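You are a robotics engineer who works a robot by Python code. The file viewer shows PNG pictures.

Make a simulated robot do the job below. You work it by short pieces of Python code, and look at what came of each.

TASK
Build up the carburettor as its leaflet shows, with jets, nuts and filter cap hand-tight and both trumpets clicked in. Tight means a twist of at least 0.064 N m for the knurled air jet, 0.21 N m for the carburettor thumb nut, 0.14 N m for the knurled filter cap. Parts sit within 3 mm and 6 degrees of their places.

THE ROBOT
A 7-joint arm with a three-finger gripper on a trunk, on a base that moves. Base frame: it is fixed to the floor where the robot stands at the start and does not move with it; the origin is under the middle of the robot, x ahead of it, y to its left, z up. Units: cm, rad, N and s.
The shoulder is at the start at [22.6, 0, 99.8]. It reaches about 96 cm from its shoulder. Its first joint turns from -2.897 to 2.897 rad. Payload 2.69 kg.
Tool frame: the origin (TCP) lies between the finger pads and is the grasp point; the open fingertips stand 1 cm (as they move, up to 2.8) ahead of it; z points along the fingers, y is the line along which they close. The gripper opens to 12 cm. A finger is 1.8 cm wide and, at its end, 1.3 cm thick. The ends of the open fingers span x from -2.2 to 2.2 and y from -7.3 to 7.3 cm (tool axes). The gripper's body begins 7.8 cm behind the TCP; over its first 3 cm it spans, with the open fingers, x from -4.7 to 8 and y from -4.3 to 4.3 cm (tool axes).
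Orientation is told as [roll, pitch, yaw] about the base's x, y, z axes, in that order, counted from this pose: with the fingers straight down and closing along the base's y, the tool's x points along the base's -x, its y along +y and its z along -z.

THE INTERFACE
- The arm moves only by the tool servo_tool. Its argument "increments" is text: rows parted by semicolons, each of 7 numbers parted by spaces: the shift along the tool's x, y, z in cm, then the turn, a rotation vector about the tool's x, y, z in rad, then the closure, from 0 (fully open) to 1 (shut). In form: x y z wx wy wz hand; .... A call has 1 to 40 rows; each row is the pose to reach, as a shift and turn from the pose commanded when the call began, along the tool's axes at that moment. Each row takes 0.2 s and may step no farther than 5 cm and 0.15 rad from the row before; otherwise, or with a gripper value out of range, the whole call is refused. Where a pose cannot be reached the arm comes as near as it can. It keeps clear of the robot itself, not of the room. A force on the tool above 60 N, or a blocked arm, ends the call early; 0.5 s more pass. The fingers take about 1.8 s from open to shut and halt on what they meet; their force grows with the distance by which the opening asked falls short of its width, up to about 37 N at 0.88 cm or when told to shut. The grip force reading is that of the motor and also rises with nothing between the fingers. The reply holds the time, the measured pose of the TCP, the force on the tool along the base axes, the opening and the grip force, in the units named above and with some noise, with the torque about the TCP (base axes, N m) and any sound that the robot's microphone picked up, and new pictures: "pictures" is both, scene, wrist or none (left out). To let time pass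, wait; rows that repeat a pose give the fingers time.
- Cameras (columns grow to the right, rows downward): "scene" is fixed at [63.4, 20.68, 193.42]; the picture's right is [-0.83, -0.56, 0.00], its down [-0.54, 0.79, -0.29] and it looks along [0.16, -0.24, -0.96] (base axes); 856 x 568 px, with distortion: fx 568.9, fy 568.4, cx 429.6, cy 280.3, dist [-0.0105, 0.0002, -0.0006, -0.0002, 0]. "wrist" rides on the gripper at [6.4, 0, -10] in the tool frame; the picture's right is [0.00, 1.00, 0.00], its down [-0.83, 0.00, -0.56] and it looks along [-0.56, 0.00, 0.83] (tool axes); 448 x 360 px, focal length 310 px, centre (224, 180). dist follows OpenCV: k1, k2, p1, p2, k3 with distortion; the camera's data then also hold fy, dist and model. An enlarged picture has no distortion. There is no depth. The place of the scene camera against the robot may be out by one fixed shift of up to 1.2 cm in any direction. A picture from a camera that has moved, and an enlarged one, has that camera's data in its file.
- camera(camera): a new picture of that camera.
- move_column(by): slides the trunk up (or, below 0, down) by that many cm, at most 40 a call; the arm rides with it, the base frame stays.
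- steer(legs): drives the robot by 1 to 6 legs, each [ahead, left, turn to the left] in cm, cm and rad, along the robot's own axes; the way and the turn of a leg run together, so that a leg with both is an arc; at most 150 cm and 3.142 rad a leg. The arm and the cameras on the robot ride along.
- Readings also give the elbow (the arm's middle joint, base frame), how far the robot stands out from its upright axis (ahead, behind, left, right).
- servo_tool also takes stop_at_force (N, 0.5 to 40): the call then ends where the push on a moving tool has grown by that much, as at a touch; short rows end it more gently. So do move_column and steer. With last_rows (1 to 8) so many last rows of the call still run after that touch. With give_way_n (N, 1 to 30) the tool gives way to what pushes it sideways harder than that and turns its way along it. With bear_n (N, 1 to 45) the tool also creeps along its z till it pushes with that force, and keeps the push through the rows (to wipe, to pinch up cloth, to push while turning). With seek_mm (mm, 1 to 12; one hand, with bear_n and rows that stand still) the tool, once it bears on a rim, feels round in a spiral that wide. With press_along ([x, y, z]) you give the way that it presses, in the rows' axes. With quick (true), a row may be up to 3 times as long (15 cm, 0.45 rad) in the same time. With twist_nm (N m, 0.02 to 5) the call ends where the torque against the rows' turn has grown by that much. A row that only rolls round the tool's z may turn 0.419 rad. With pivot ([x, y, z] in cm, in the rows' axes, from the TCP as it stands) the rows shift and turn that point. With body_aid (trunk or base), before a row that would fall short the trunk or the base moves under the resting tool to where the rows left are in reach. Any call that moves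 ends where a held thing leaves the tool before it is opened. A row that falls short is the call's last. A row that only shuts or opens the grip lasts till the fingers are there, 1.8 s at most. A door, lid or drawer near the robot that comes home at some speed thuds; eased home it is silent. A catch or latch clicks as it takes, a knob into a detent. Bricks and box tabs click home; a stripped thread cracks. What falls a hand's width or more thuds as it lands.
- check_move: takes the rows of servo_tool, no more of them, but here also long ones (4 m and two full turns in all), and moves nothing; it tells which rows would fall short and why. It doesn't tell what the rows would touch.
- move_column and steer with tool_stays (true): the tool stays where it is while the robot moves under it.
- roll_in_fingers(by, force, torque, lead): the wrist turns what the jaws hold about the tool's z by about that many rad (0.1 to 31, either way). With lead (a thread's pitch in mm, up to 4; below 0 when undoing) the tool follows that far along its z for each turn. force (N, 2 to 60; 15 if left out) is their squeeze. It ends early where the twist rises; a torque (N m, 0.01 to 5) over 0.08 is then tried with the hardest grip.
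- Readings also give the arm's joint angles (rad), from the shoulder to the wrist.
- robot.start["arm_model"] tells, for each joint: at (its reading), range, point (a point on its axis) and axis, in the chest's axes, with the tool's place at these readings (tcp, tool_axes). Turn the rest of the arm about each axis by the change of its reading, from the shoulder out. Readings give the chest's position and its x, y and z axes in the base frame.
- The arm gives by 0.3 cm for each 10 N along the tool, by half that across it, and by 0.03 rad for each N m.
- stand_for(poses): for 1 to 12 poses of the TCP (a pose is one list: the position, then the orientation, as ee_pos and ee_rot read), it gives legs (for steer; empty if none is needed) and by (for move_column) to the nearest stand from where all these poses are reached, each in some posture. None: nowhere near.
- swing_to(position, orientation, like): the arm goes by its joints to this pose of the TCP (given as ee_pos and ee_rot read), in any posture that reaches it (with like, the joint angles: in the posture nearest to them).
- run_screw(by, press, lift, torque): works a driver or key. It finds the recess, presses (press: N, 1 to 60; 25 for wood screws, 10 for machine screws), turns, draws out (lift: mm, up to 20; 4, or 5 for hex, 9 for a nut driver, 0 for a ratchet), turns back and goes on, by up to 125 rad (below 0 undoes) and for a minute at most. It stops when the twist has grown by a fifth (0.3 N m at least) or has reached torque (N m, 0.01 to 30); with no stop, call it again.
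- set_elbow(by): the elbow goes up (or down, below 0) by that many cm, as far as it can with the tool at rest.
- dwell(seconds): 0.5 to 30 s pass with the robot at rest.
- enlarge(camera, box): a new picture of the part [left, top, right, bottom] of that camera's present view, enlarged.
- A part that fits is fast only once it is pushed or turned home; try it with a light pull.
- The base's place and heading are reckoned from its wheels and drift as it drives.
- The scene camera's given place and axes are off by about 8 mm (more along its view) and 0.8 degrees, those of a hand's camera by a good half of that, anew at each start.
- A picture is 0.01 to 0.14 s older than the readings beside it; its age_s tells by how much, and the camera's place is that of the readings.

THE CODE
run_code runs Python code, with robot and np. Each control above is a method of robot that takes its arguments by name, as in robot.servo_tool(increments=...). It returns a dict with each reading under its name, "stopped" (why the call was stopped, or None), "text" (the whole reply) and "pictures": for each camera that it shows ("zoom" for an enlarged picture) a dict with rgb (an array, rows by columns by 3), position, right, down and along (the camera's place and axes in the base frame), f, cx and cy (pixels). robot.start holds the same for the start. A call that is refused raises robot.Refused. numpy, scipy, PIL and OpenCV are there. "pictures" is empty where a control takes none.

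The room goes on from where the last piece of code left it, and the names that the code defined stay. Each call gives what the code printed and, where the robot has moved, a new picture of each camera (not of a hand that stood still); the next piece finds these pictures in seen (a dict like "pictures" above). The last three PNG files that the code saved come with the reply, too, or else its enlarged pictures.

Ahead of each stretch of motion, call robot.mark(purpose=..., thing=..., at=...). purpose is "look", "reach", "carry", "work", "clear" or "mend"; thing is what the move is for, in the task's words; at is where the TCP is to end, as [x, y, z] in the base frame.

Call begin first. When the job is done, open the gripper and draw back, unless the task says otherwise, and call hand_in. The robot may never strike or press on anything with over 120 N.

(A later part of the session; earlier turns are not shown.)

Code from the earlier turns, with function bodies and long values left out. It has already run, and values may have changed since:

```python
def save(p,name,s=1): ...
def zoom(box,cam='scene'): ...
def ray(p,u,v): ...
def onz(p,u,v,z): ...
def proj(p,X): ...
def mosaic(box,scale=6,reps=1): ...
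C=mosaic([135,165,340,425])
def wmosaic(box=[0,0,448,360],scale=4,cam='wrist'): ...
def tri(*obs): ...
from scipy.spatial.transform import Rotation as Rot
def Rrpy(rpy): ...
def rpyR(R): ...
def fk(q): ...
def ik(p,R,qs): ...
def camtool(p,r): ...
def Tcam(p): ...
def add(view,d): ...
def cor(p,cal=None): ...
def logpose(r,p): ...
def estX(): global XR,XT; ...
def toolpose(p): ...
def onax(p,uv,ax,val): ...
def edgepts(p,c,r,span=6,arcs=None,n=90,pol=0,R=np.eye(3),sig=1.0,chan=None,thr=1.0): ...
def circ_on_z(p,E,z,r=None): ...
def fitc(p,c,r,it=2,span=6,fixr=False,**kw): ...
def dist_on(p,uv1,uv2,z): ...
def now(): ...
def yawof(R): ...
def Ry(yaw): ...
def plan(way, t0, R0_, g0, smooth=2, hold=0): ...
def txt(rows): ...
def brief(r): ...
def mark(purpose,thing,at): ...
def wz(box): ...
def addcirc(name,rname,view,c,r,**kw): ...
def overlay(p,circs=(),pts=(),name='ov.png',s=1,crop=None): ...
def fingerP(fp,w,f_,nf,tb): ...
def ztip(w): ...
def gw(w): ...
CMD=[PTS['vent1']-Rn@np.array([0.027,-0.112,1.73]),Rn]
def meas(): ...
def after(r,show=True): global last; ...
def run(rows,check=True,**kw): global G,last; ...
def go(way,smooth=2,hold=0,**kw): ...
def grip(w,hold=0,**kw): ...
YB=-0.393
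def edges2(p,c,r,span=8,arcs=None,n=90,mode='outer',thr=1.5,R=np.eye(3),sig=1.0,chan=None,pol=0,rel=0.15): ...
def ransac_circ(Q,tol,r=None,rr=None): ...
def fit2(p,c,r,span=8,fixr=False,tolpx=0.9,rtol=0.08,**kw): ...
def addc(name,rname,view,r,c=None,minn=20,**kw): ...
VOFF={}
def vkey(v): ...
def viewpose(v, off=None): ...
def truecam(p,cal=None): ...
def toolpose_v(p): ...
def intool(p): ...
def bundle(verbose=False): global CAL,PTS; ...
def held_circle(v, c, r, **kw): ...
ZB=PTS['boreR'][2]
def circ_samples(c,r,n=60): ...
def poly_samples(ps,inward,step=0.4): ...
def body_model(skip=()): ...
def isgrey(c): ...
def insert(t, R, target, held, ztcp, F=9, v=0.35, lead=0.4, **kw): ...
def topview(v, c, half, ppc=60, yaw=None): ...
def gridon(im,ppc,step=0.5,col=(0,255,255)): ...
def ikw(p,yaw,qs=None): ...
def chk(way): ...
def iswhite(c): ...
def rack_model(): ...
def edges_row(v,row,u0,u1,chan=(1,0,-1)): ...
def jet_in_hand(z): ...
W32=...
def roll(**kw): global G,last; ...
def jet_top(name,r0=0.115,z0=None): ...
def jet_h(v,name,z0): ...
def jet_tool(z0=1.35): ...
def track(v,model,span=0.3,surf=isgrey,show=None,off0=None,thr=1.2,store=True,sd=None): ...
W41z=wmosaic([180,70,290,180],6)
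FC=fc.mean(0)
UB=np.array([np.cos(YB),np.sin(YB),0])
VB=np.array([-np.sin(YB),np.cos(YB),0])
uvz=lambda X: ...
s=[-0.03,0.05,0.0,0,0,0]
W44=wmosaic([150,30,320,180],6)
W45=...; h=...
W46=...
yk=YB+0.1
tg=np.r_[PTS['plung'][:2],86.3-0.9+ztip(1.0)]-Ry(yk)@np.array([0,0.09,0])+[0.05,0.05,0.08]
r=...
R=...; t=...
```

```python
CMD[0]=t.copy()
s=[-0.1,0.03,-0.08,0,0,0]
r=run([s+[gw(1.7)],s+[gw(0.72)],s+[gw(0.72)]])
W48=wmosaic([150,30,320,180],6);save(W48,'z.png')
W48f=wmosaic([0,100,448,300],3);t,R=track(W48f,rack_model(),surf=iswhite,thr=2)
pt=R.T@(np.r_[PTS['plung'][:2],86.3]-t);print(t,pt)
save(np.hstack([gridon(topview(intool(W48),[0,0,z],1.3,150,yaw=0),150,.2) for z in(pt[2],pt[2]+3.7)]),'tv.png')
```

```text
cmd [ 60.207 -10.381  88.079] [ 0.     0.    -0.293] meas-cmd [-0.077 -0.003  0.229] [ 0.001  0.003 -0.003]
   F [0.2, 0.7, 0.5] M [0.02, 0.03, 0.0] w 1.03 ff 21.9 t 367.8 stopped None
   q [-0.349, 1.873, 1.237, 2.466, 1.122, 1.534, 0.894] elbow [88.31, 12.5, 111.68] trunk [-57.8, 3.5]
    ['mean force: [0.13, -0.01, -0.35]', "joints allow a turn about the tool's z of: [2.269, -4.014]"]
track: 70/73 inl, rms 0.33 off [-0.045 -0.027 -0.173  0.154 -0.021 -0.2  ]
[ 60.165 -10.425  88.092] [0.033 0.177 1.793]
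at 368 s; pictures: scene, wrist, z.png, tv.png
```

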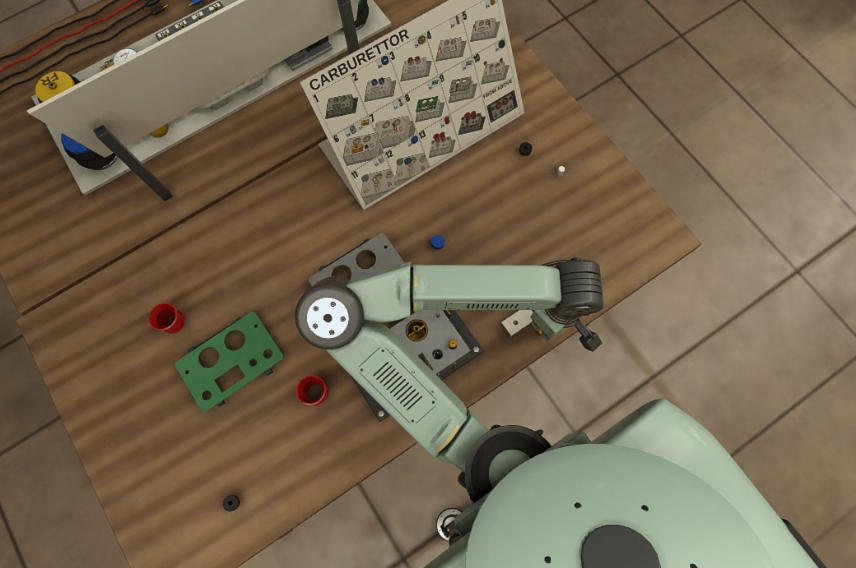

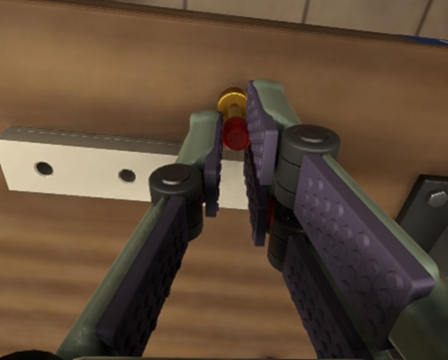

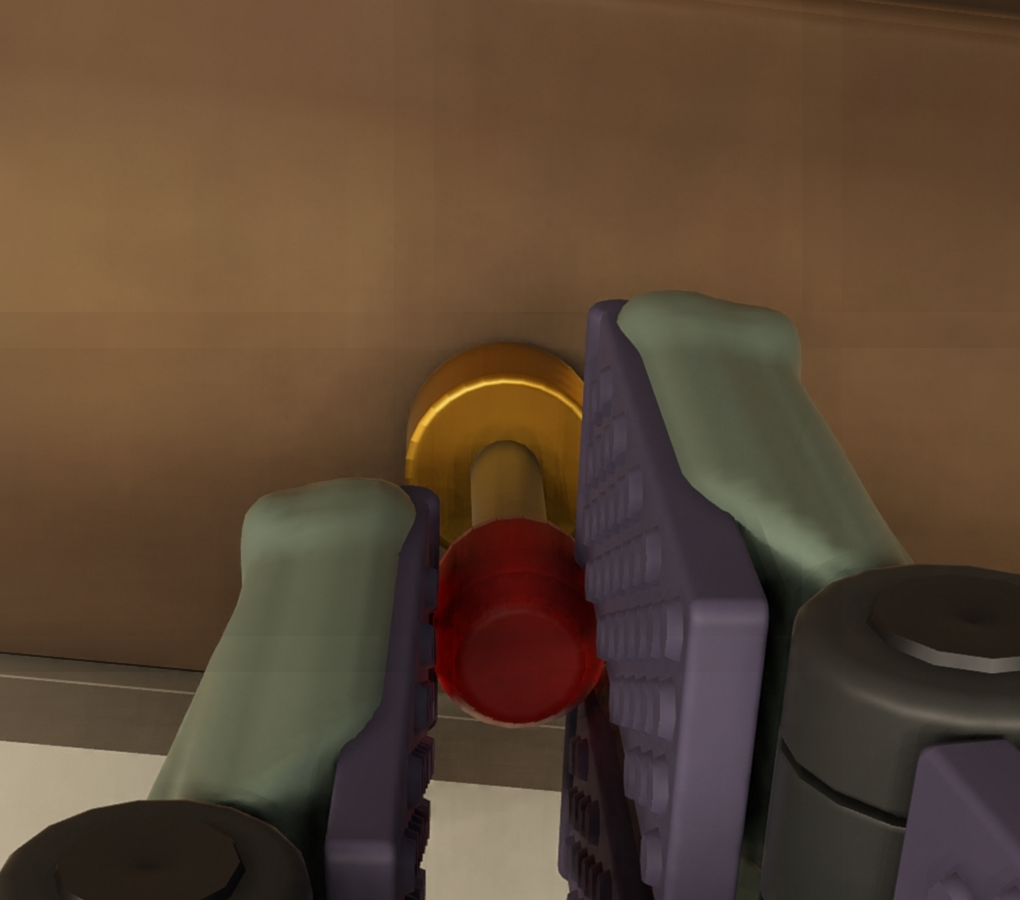

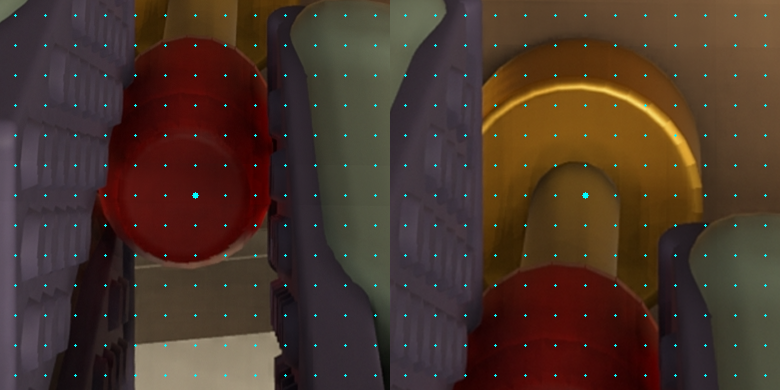

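```python
CMD[0]=t.copy();yp=YB+0.85
h=PTS['pump'].copy();HP=np.array([-0.05,0.06,6.29]);o=Ry(yp)@HP*[1,1,0]
mark('carry','pump plunger',h-o+[0,0,4.0])
r=go([(t+[0,0,4.5],None,None,2.3),(np.r_[t[:2]*0.65+h[:2]*0.35,98.2]+UB*0.8,YB+0.4,None),(h-o+[0,0,9.4],yp,None,3.5),(h-o+[0,0,7.0],yp,None,1.0)])
if r is not None:
    W49=wmosaic([0,0,448,250],3);t,R=track(W49,body_model(['jetL','jetR']),show='ov.png')
    print(t,rpyR(R),'hole in tool',R.T@(h-t))
    W49z=wmosaic([150,30,320,180],6);save(W49z,'z.png')
```

```text
cmd [74.221  5.853 95.818] [0.    0.    0.457] meas-cmd [-0.013  0.117  0.202] [ 0.003  0.002 -0.   ]
   F [0.2, 0.5, -0.3] M [0.0, 0.03, -0.04] w 1.01 ff 20.8 t 370.9 stopped None
   q [-1.237, 1.838, 0.908, 2.482, 0.874, 1.728, 0.908] elbow [78.93, 40.77, 111.94] trunk [-57.8, 3.5]
    ["joints allow a turn about the tool's z of: [2.269, -0.524]"]
track: 117/142 inl, rms 0.39 off [ 0.087 -0.033 -0.075  0.039 -0.046  0.075]
[74.313  5.999 96.006] [0.003 0.001 0.456] hole in tool [ 0.088 -0.048  7.188]
at 371 s; pictures: scene, wrist, ov.png, z.png
```

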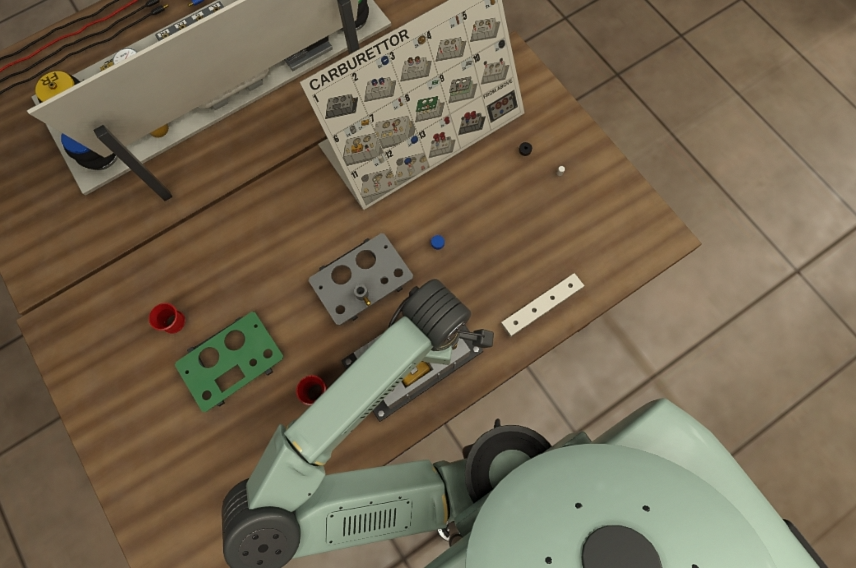

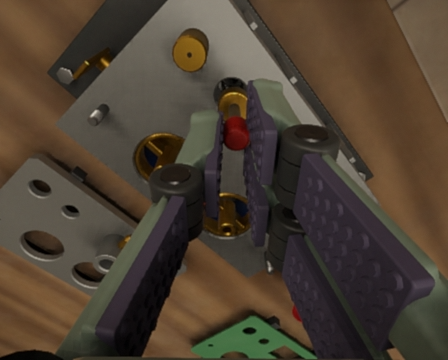

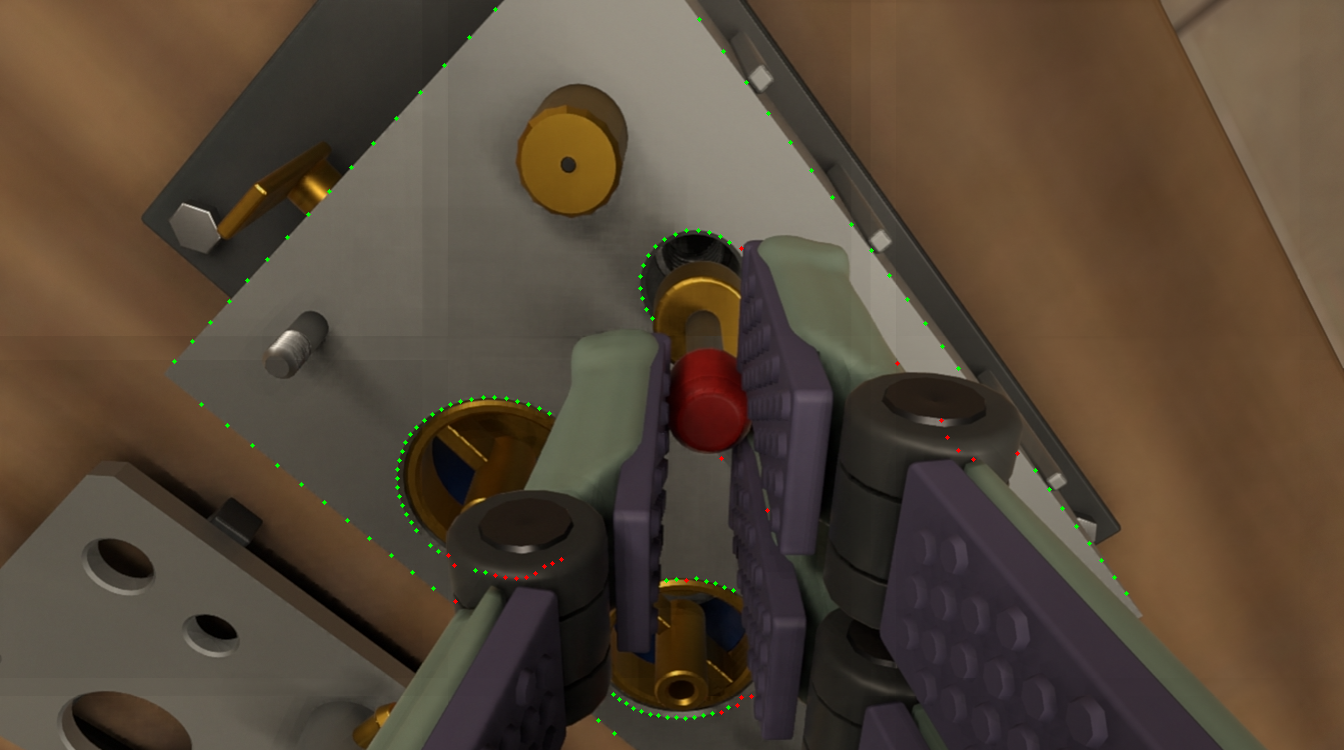

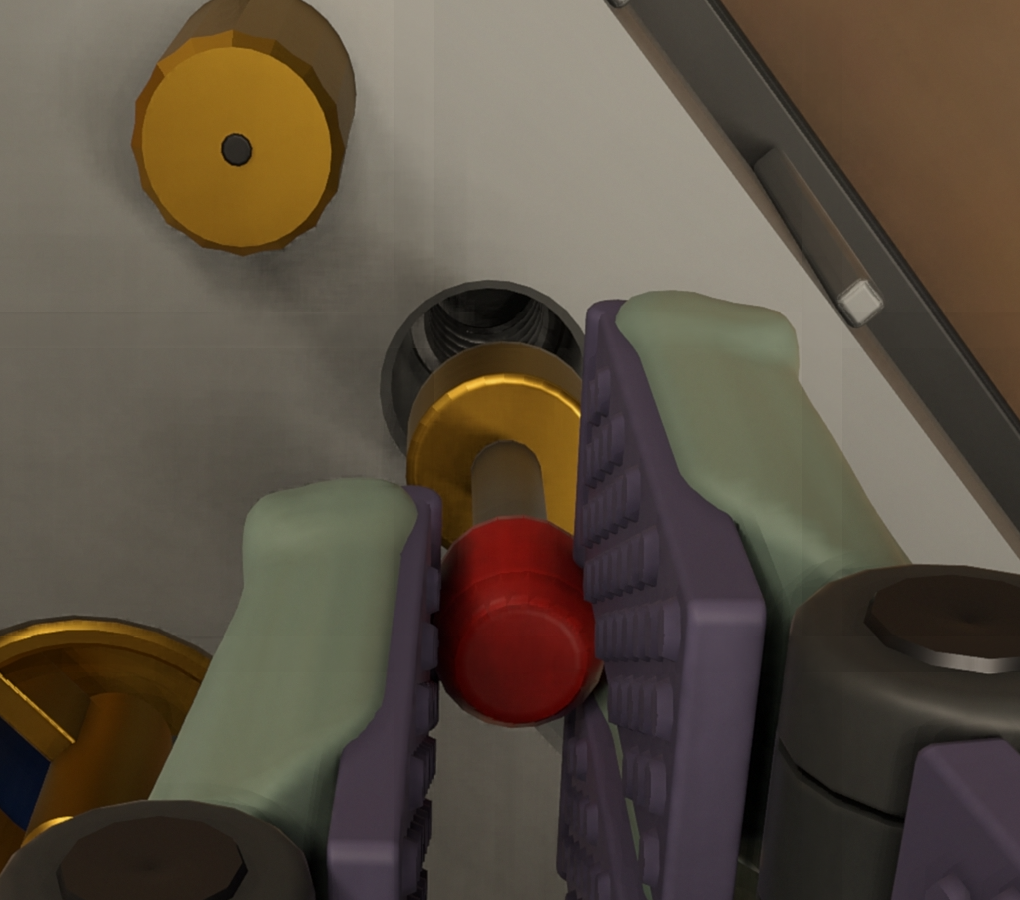

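```python
r=insert(t,R,h,[-0.045,0.065,6.29],92.5,F=3,v=0.3,lead=0.4)
if r is not None:
    W50=wmosaic([0,0,448,250],3);t,R=track(W50,body_model(['jetL','jetR']));ht=R.T@(h-t);print(t,ht,'piston bottom depth',6.29-ht[2])
    W50z=wmosaic([150,30,320,180],6);save(W50z,'z.png')
```

```text
cmd [74.106  5.716 93.149] [0.002 0.001 0.457] meas-cmd [0. 0. 0.] [0. 0. 0.]
   F [0.2, -0.5, 0.9] M [0.0, 0.02, 0.01] w 1.01 ff 20.9 t 374.1 stopped stopped in row 13: the force on the tool changed by as much as was asked; the commanded pose now lies on the row's line, as far along as the tool got
   q [-1.234, 1.81, 0.981, 2.536, 0.946, 1.684, 0.888] elbow [79.2, 40.99, 110.55] trunk [-57.8, 3.5]
    ["joints allow a turn about the tool's z of: [2.269, -0.698]", "stopped in row 13: the force on the tool changed by as much as was asked; the commanded pose now lies on the row's line, as far along as the tool got"]
track: 95/108 inl, rms 0.48 off [ 0.109  0.14  -0.078  0.038 -0.007 -0.402]
[74.192  5.81  93.08 ] [-0.095  0.077  4.262] piston bottom depth 2.028006028177254
at 374 s; pictures: scene, wrist, z.png
```

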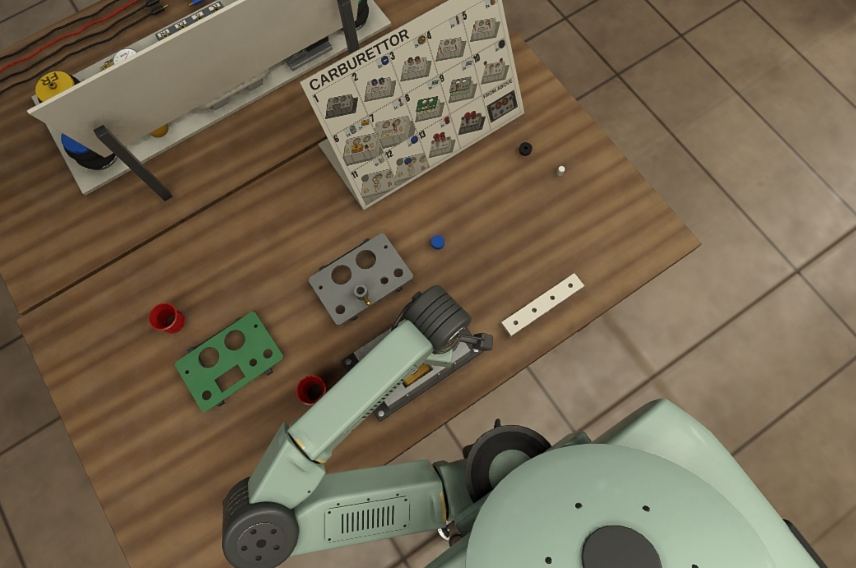

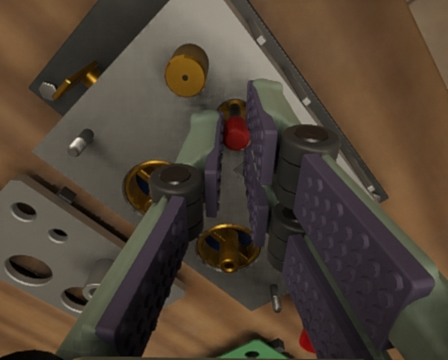

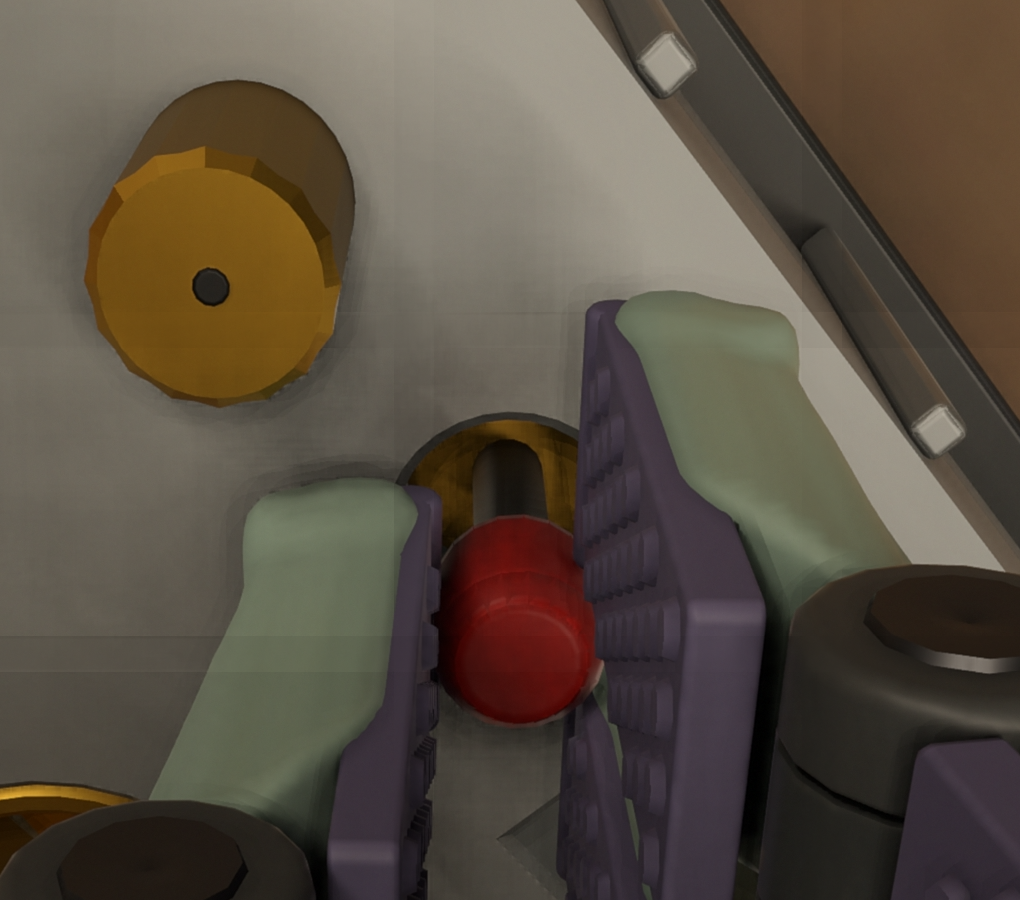

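```python
CMD[0]=t.copy();CMD[1]=Ry(yp)
mark('clear','pump plunger',CMD[0]+[0,0,0.2])
r=run([[0,0,0,0,0,0,gw(1.7)],[0,0,-0.1,0,0,0,gw(2.4)]])
W51=wmosaic([0,0,448,250],3);t,R=track(W51,body_model(['jetL','jetR']))
W51z=wmosaic([150,30,320,180],6)
save(np.vstack([np.hstack([gridon(topview(cor(v),np.r_[h[:2],ZB-2.03],1.2,150),150,.2) for v in(W41z,W45,W46)]),
 np.hstack([gridon(topview(cor(v),np.r_[h[:2],z],1.2,150),150,.2) for v,z in((W51z,ZB+2.47),(W50z,ZB+2.47),(W51z,ZB-1.23))])]),'tv.png')
```

```text
cmd [74.192  5.81  93.18 ] [0.    0.    0.457] meas-cmd [-0.079 -0.077  0.068] [ 0.003  0.001 -0.001]
   F [-0.3, -1.0, -0.4] M [0.0, 0.01, -0.02] w 2.3 ff 0.0 t 375.0 stopped None
   q [-1.234, 1.812, 0.977, 2.536, 0.944, 1.686, 0.89] elbow [79.2, 40.99, 110.55] trunk [-57.8, 3.5]
    ["joints allow a turn about the tool's z of: [2.269, -0.698]"]
track: 108/123 inl, rms 0.46 off [ 0.079  0.036 -0.025 -0.117 -0.073  0.088]
at 375 s; pictures: scene, wrist, tv.png
```

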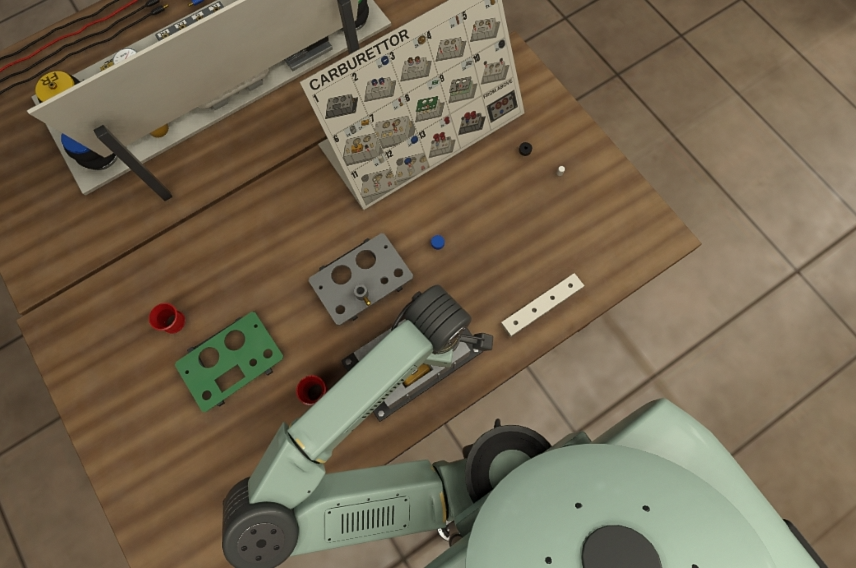

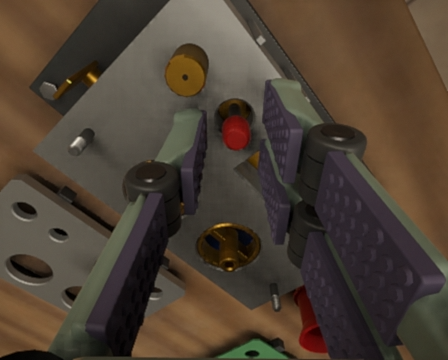

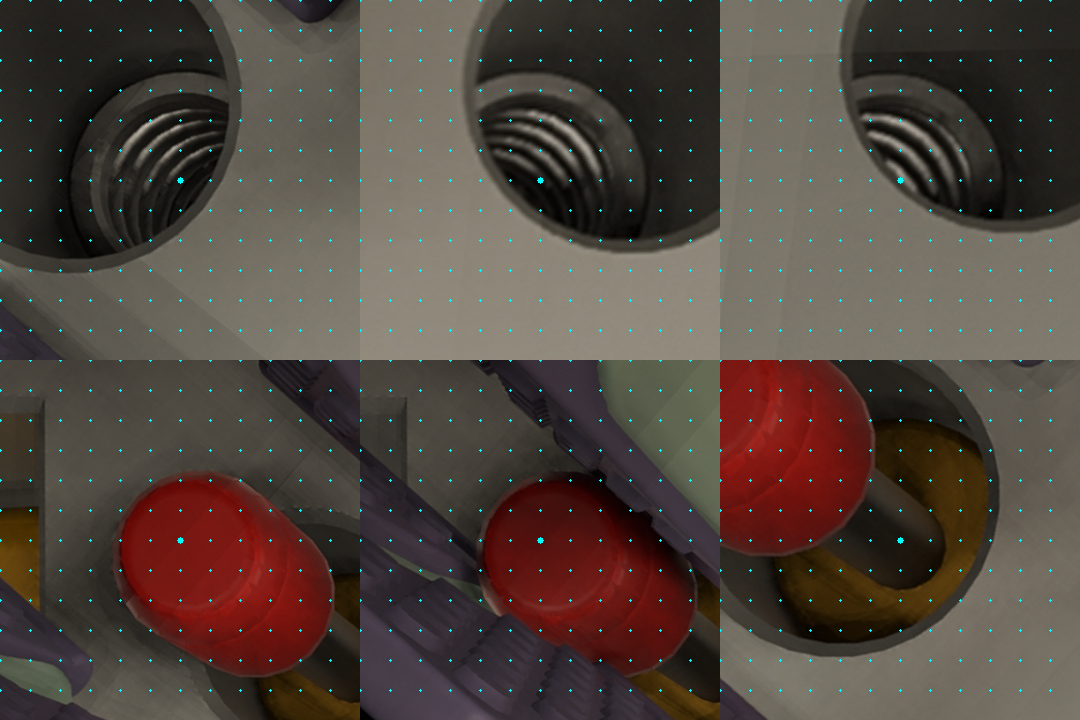

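```python
CMD[0]=t.copy()
Gs=mosaic([165,300,295,420]);Gs['id']='scene'
zg=PTS['g_jR'][2];p=cor(Gs)
GH={}
for k,uv,r0 in[('jR',(795,1132),.95),('p',(707,1185),.78),('sR',(723,966),.38),('sL',(309,1244),.38),('jL',(427,1384),.95),('bR',(596,1052),2.1),('bL',(440,1156),2.1)]:
    c,rr,E,n=fit2(p,onz(cor(C),*uv,zg),r0,span=5,mode='max',chan=[-1,1.,0],pol=1,rtol=.15);GH[k]=c;print(k,uvz(c),round(rr,3),len(E))
def rigid2(Pa,Pb):
    a=np.array(Pa)[:,:2];b=np.array(Pb)[:,:2];ca,cb=a.mean(0),b.mean(0);a=a-ca;b=b-cb
    ang=np.arctan2((a[:,0]*b[:,1]-a[:,1]*b[:,0]).sum(),(a*b).sum());Rz=np.array([[np.cos(ang),-np.sin(ang)],[np.sin(ang),np.cos(ang)]])
    return ang,Rz,cb-Rz@ca,np.sqrt((b*b).sum()/(a*a).sum()),np.abs(b-a@Rz.T).max()
BK={'jR':'jetR','p':'pump','sR':'studR','sL':'studL','jL':'jetL','bR':'boreR','bL':'boreL'}
BC=np.mean([PTS[k] for k in('c_nr','c_nl','c_fl','c_fr')],0)
ga,gR,gt,sc,err=rigid2([PTS[BK[k]] for k in GH],[GH[k] for k in GH]);GC=np.r_[gR@BC[:2]+gt,zg];print('gasket turn',ga,'scale',sc,err,'centre',uvz(GC),'body centre',uvz(BC))
for k in BK.values(): print(k,uvz(PTS[k])-uvz(BC))
print([uvz(PTS[k])-uvz(BC) for k in('c_nr','c_nl','c_fl','c_fr','rib1','rib2','rib3')])
save(gridon(topview(p,GC,(10.5,8),65,yaw=YB+ga),65,1.0),'tv.png')
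save(W32['rgb'][:,:],'z.png') if False else None
```

```text
jR [85.672 60.774 83.165] 0.912 90
p [85.75  63.999 83.165] 0.741 90
sR [91.844 60.105 83.165] 0.359 90
sL [91.264 75.6   83.165] 0.354 90
jL [85.159 74.447 83.165] 0.91 90
bR [91.659 64.931 83.165] 2.045 90
bL [91.444 70.765 83.165] 2.046 90
gasket turn 0.03489903232075097 scale 1.0011591029634066 0.020565159624543264 centre [88.668 67.729 83.165] body centre [69.357 37.525 88.82 ]
jetR [-3.239 -6.832 -0.003]
pump [-3.048 -3.617 -0.001]
studR [ 2.93  -7.729  1.819]
studL [2.871 7.757 1.817]
jetL [-3.27   6.832  0.001]
boreR [ 2.88  -2.894 -0.003]
boreL [ 2.867  2.929 -0.   ]
[array([-5.831, -9.037,  0.001]), array([-5.881,  8.967, -0.   ]), array([ 5.817,  9.063, -0.001]), array([ 5.895, -8.993,  0.   ]), array([-6.069, -5.435, -0.681]), array([-6.075, -1.812, -0.682]), array([-6.091,  5.026, -0.68 ])]
at 375 s; pictures: tv.png
```

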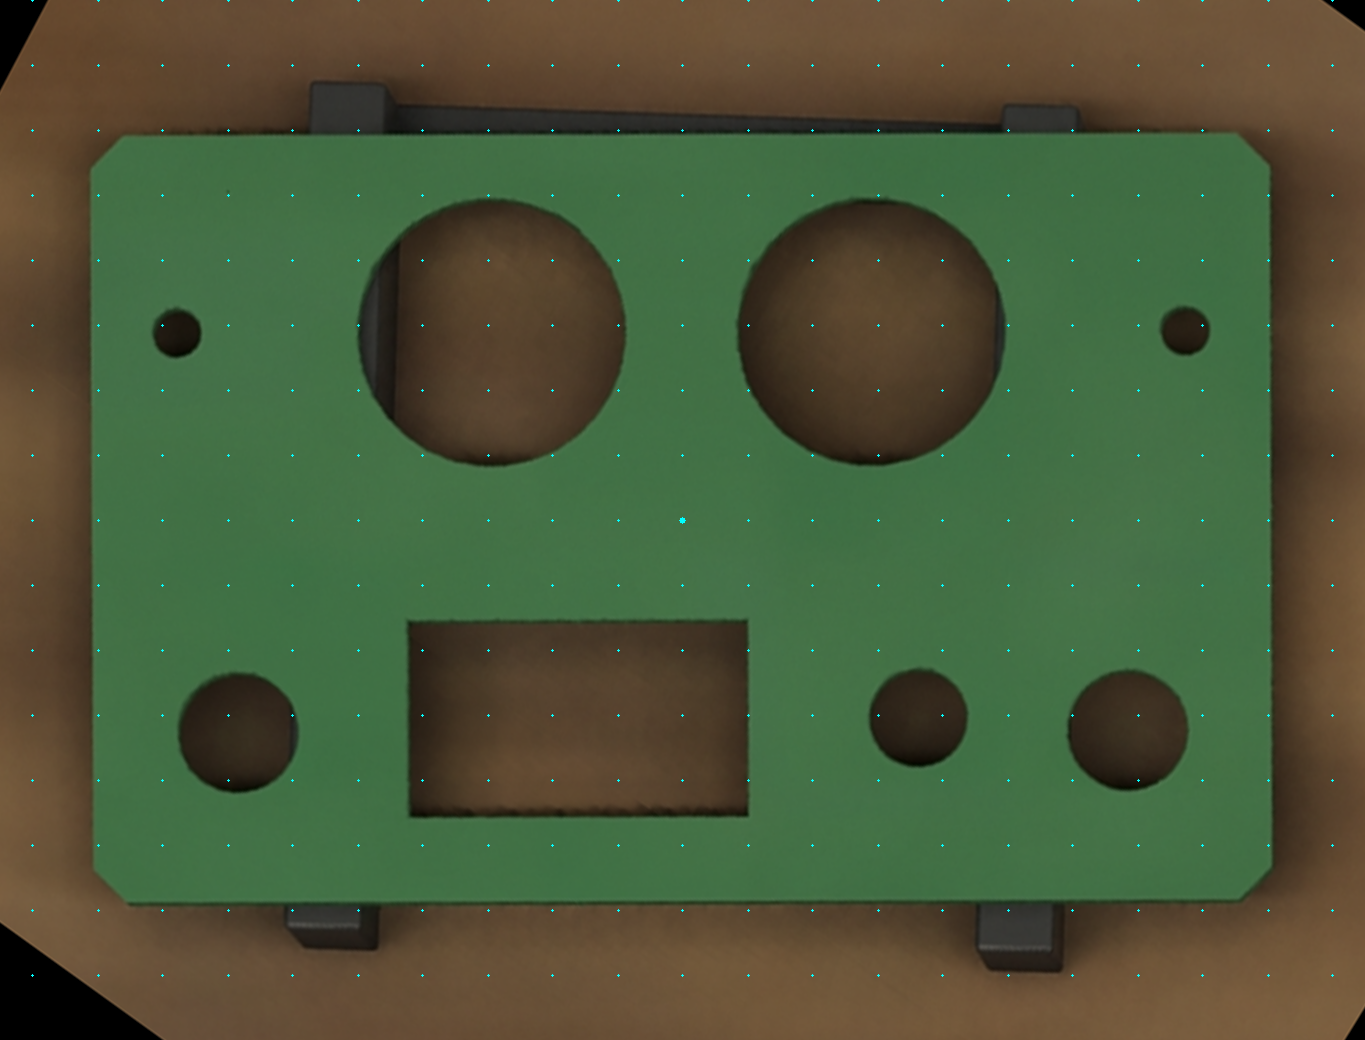

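```python
def Rz3(a): return Rot.from_euler('z',a).as_matrix()
RB=Rz3(YB)
LOC={k:RB.T@(PTS[BK[k]]-BC)*[1,1,0] for k in BK}     # hole centres in plate frame (u,v)
def plate_model(radii,rect=None,outline=(5.87,9.05)):
    M=[circ_samples(LOC[k],r,int(20+16*r)) for k,r in radii.items()]
    if rect: M.append(poly_samples([[rect[0],rect[2],0],[rect[0],rect[3],0],[rect[1],rect[3],0],[rect[1],rect[2],0]],False,0.35))
    if outline:
        a,b=outline
        for p0,p1,n in(([-a,-b+.9],[-a,b-.9],[1,0]),([a,-b+.9],[a,b-.9],[-1,0]),([-a+.9,-b],[a-.9,-b],[0,1]),([-a+.9,b],[a-.9,b],[0,-1])):
            P=np.linspace(p0,p1,24);M.append((np.c_[P,np.zeros(24)],np.tile(n+[0],(24,1))))
    return np.vstack([m[0] for m in M]),np.vstack([m[1] for m in M]).astype(float)
GM=plate_model({'jR':.91,'jL':.91,'p':.74,'sR':.357,'sL':.357,'bR':2.045,'bL':2.045},rect=(-4.55,-1.54,-1.0,4.21))
def placed(M,t,R): return M[0]@R.T+t,M[1]@R.T
def isgreen(c): return c[1]>1.25*c[0] and c[1]>1.2*c[2] and c[1]>25
yg=YB+ga+np.pi/2;RG=Rz3(YB+ga)
GRIP=np.array([(5.87-1.54)/2,1.6,0])
tg=GC+RG@GRIP+[0,0,-0.5+ztip(7.41)]
print(ikw(tg,yg),ikw(BC+RB@GRIP+[0,0,2.2],YB+np.pi/2))
print(chk([(CMD[0]+[0,0,3],yp),(tg+[0,0,9],yg),(tg,yg),(tg+[0,0,10],yg),(BC+RB@GRIP+[0,0,6],YB+np.pi/2),(BC+RB@GRIP+[0,0,2.1],YB+np.pi/2)]))
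mark('reach','gasket',tg)
t=CMD[0]
r=go([(t+[0,0,2.6],None,None,1.3),(np.r_[t[:2]*0.3+tg[:2]*0.7,95.0],yg-0.1,gw(8.4)),(tg+[0,0,2.3],yg,gw(8.4),3.0)])
if r is not None:
    W52=wmosaic([0,0,448,300],3);t,R=track(W52,placed(GM,GC,RG),surf=isgreen,span=0.45,show='ov.png',sd=np.array([.3,.3,.3,.002,.002,.004]))
    print(t,rpyR(R),'err',t-CMD[0],yawof(R)-yg)
```

```text
(array([-1.343,  1.703,  1.491,  1.468,  1.446,  1.664,  1.409]), np.float64(0.0)) (array([-1.406,  1.868,  1.152,  2.432,  1.063,  1.602,  0.483]), np.float64(0.0))
every row is in reach
cmd [110.435  29.349  87.377] [0.    0.    1.213] meas-cmd [-0.115 -0.031 -0.102] [ 0.005  0.005 -0.004]
   F [0.0, 0.0, 0.5] M [0.04, -0.01, 0.02] w 8.36 ff 0.0 t 379.0 stopped None
   q [-1.335, 1.707, 1.452, 1.454, 1.442, 1.707, 1.414] elbow [77.86, 44.01, 105.56] trunk [-57.8, 3.5]
    ["joints allow a turn about the tool's z of: [1.571, -4.363]"]
track: 176/203 inl, rms 0.53 off [ 0.416  0.022 -0.136 -0.995  0.324 -1.01 ]
[110.729  29.424  87.147] [0.007 0.006 1.208] err [ 0.294  0.075 -0.23 ] -0.0048749258630316206
at 379 s; pictures: scene, wrist, ov.png
```

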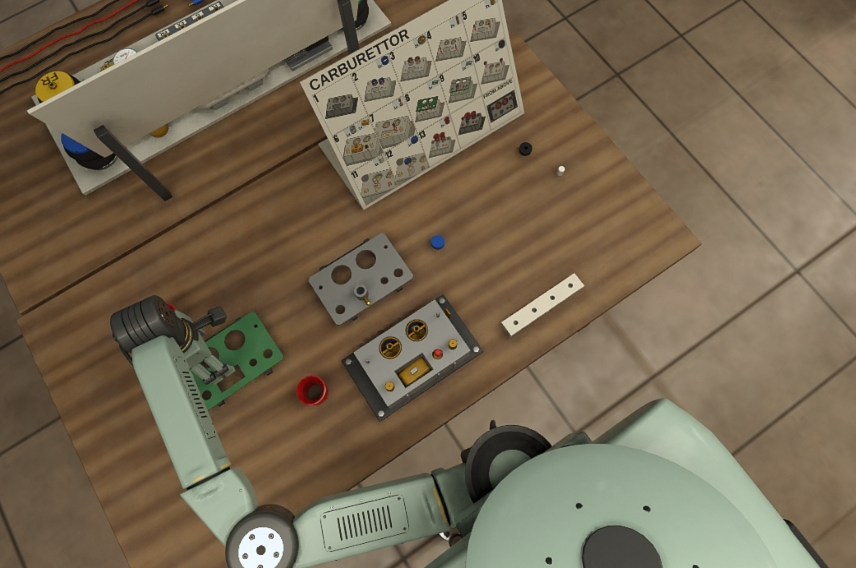

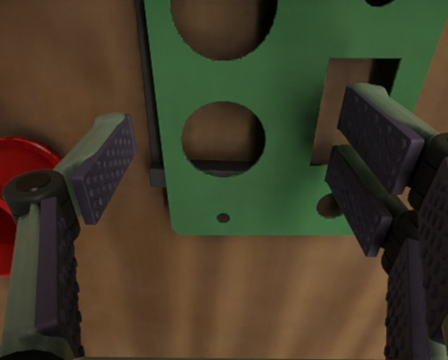

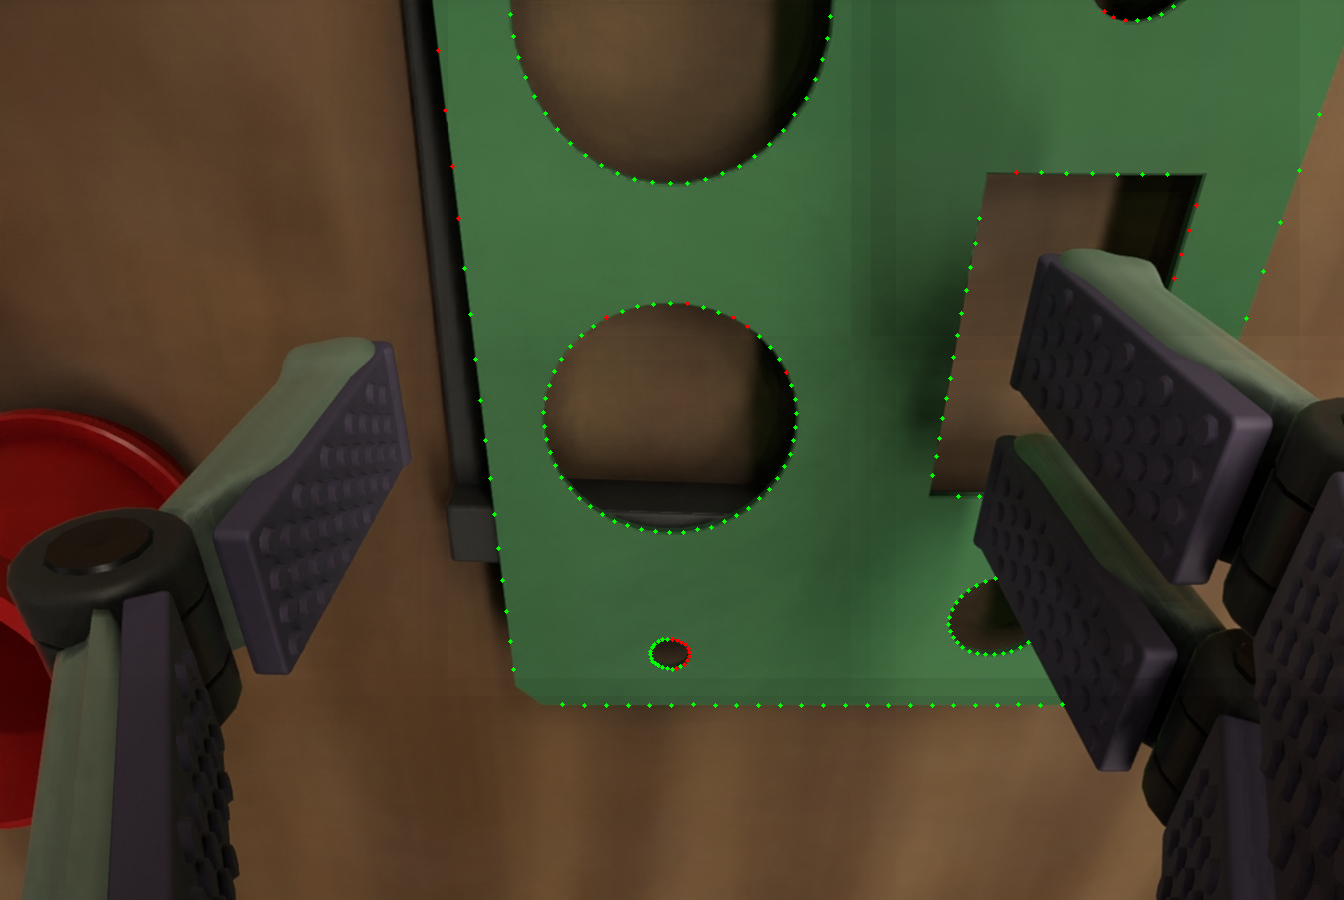

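```python
YB2=YB+0.0027;BC2=BC+0.009*VB;RB2=Rz3(YB2)
LOC={k:np.array(v+(0,)) for k,v in{'jR':(-3.255,-6.832),'jL':(-3.255,6.832),'p':(-3.058,-3.618),'sR':(2.875,-7.743),'sL':(2.875,7.743),'bR':(2.875,-2.912),'bL':(2.875,2.912)}.items()}
for k in BK: print(k,BC2+RB2@LOC[k]-PTS[BK[k]])
for k in('sR','sL'): PTS[BK[k]][:2]=(BC2+RB2@LOC[k])[:2]
GM=plate_model({'jR':.91,'jL':.91,'p':.74,'sR':.357,'sL':.357,'bR':2.045,'bL':2.045},rect=(-4.55,-1.54,-1.0,4.21))
YG=YB2+ga;RG=Rz3(YG);yg=YG+np.pi/2
t,R=track(W52,placed(GM,GC,RG),surf=isgreen,span=0.45,sd=np.array([.3,.3,.3,.002,.002,.004]))
print(t,rpyR(R),yg)
tg=GC+RG@GRIP+[0,0,-0.5+ztip(7.41)]
CMD[0]=t.copy();CMD[1]=R.copy()
r=go([(np.r_[tg[:2],t[2]-0.8],yg,None,0.45),(tg,None,None,0.45)],smooth=1,stop_at_force=4)
W53=wmosaic([0,0,448,300],3);t,R=track(W53,placed(GM,GC,RG),surf=isgreen,span=0.45,show='ov.png',sd=np.array([.3,.3,.3,.002,.002,.004]))
print(t,rpyR(R),'err in tool',R.T@(tg-t),yawof(R)-yg)
```

```text
jR [ 0.003 -0.001  0.003]
p [-0.001 -0.     0.001]
sR [-0.03   0.016 -1.819]
sL [-0.015  0.009 -1.817]
jL [-0.004  0.001 -0.001]
bR [ 0.002 -0.003  0.003]
bL [ 0.    -0.001  0.   ]
track: 176/202 inl, rms 0.55 off [ 0.417  0.006 -0.137 -0.577  0.41  -0.261]
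[110.724  29.415  87.148] [0.007 0.005 1.209] 1.2153953591156474
cmd [110.433  29.356  85.077] [-0.     0.     1.215] meas-cmd [-0.397 -0.048  0.107] [ 0.001 -0.003  0.003]
   F [0.0, 1.4, -0.6] M [0.02, -0.02, 0.0] w 8.36 ff 0.1 t 380.6 stopped None
   q [-1.351, 1.682, 1.477, 1.494, 1.47, 1.674, 1.388] elbow [77.4, 44.12, 104.65] trunk [-57.8, 3.5]
    ["joints allow a turn about the tool's z of: [1.571, -4.363]"]
track: 165/214 inl, rms 0.55 off [ 0.383  0.011 -0.062 -0.278 -0.219 -0.867]
[110.451  29.331  85.084] [ 0.001 -0.003  1.218] err in tool [-0.017  0.026  0.007] 0.0021387272816575376
at 381 s; pictures: scene, wrist, ov.png
```

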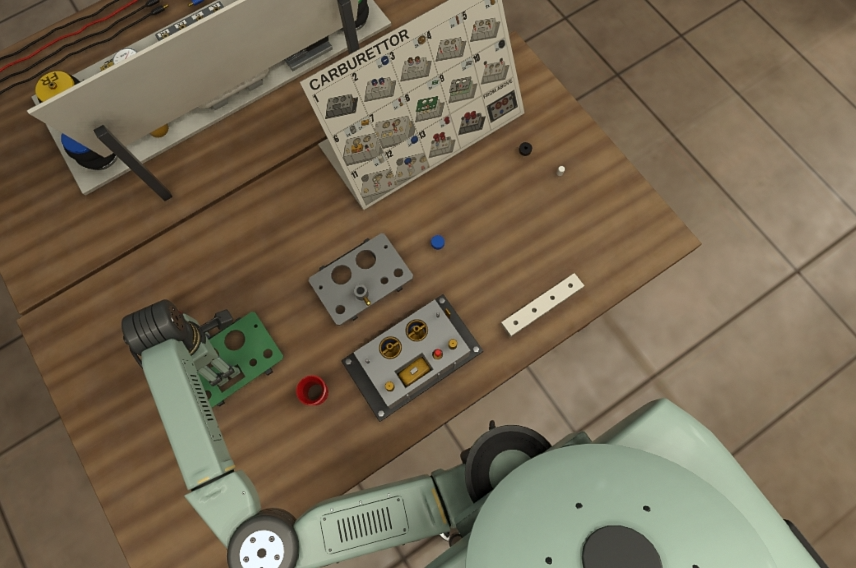

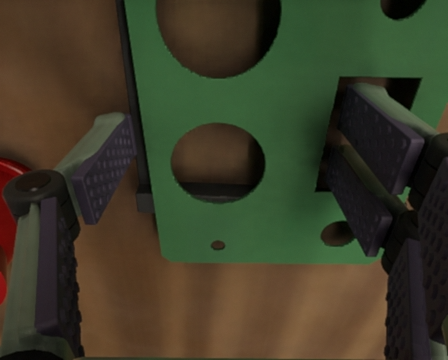

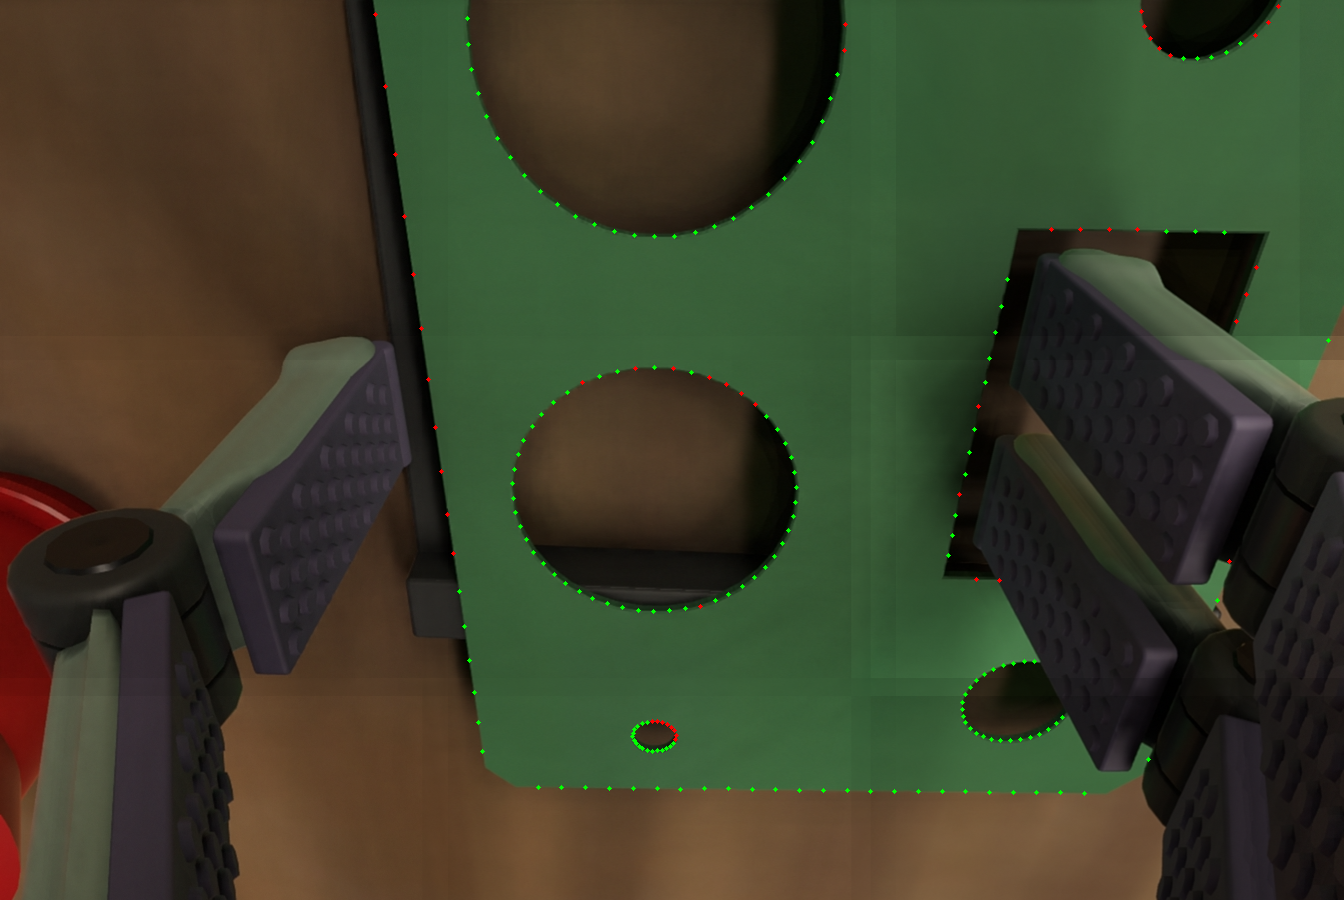

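```python
CMD[0]=t.copy()
r=run([[0,0,0,0,0,0,gw(7.75)],[0,0,0,0,0,0,gw(7.05)],[0,0,0,0,0,0,gw(7.05)]])
def held_plate(v,M,surf,tp,Rp,show=None,span=0.3):
    # tp,Rp: guess of plate pose in the tool frame -> refined
    k=vkey(v);keep=VOFF.get(k)
    t0,R0_=toolpose(v);Tw,Rw_=t0+R0_@tp,R0_@Rp
    t1,R1_=track(v,placed(M,Tw,Rw_),surf=surf,span=span,show=show,store=False,sd=np.array([.3,.3,.3,.03,.03,.03]))
    return R1_.T@(Tw-t1),R1_.T@Rw_
gt0,gR0=R.T@(GC-t),R.T@RG
W54=wmosaic([0,0,448,300],3)
gt1,gR1=held_plate(W54,GM,isgreen,gt0,gR0,'ov.png');print(gt0,gt1,Rot.from_matrix(gR1@gR0.T).as_rotvec())
```

```text
cmd [110.451  29.331  85.084] [-0.     0.     1.215] meas-cmd [-0.426 -0.012  0.1  ] [ 0.001 -0.003  0.003]
   F [-0.4, -0.3, -0.2] M [-0.01, -0.07, -0.03] w 7.4 ff 13.3 t 381.8 stopped None
   q [-1.351, 1.682, 1.477, 1.494, 1.47, 1.674, 1.388] elbow [77.4, 44.12, 104.65] trunk [-57.8, 3.5]
    ['mean force: [0.09, -0.01, 0.32]', "joints allow a turn about the tool's z of: [1.571, -4.363]"]
track: 144/196 inl, rms 0.60 off [-0.005 -0.008 -0.063  3.416 -0.802  2.336]
[1.583 2.193 1.916] [1.609 2.175 1.871] [0.    0.003 0.002]
at 382 s; pictures: scene, wrist, ov.png
```

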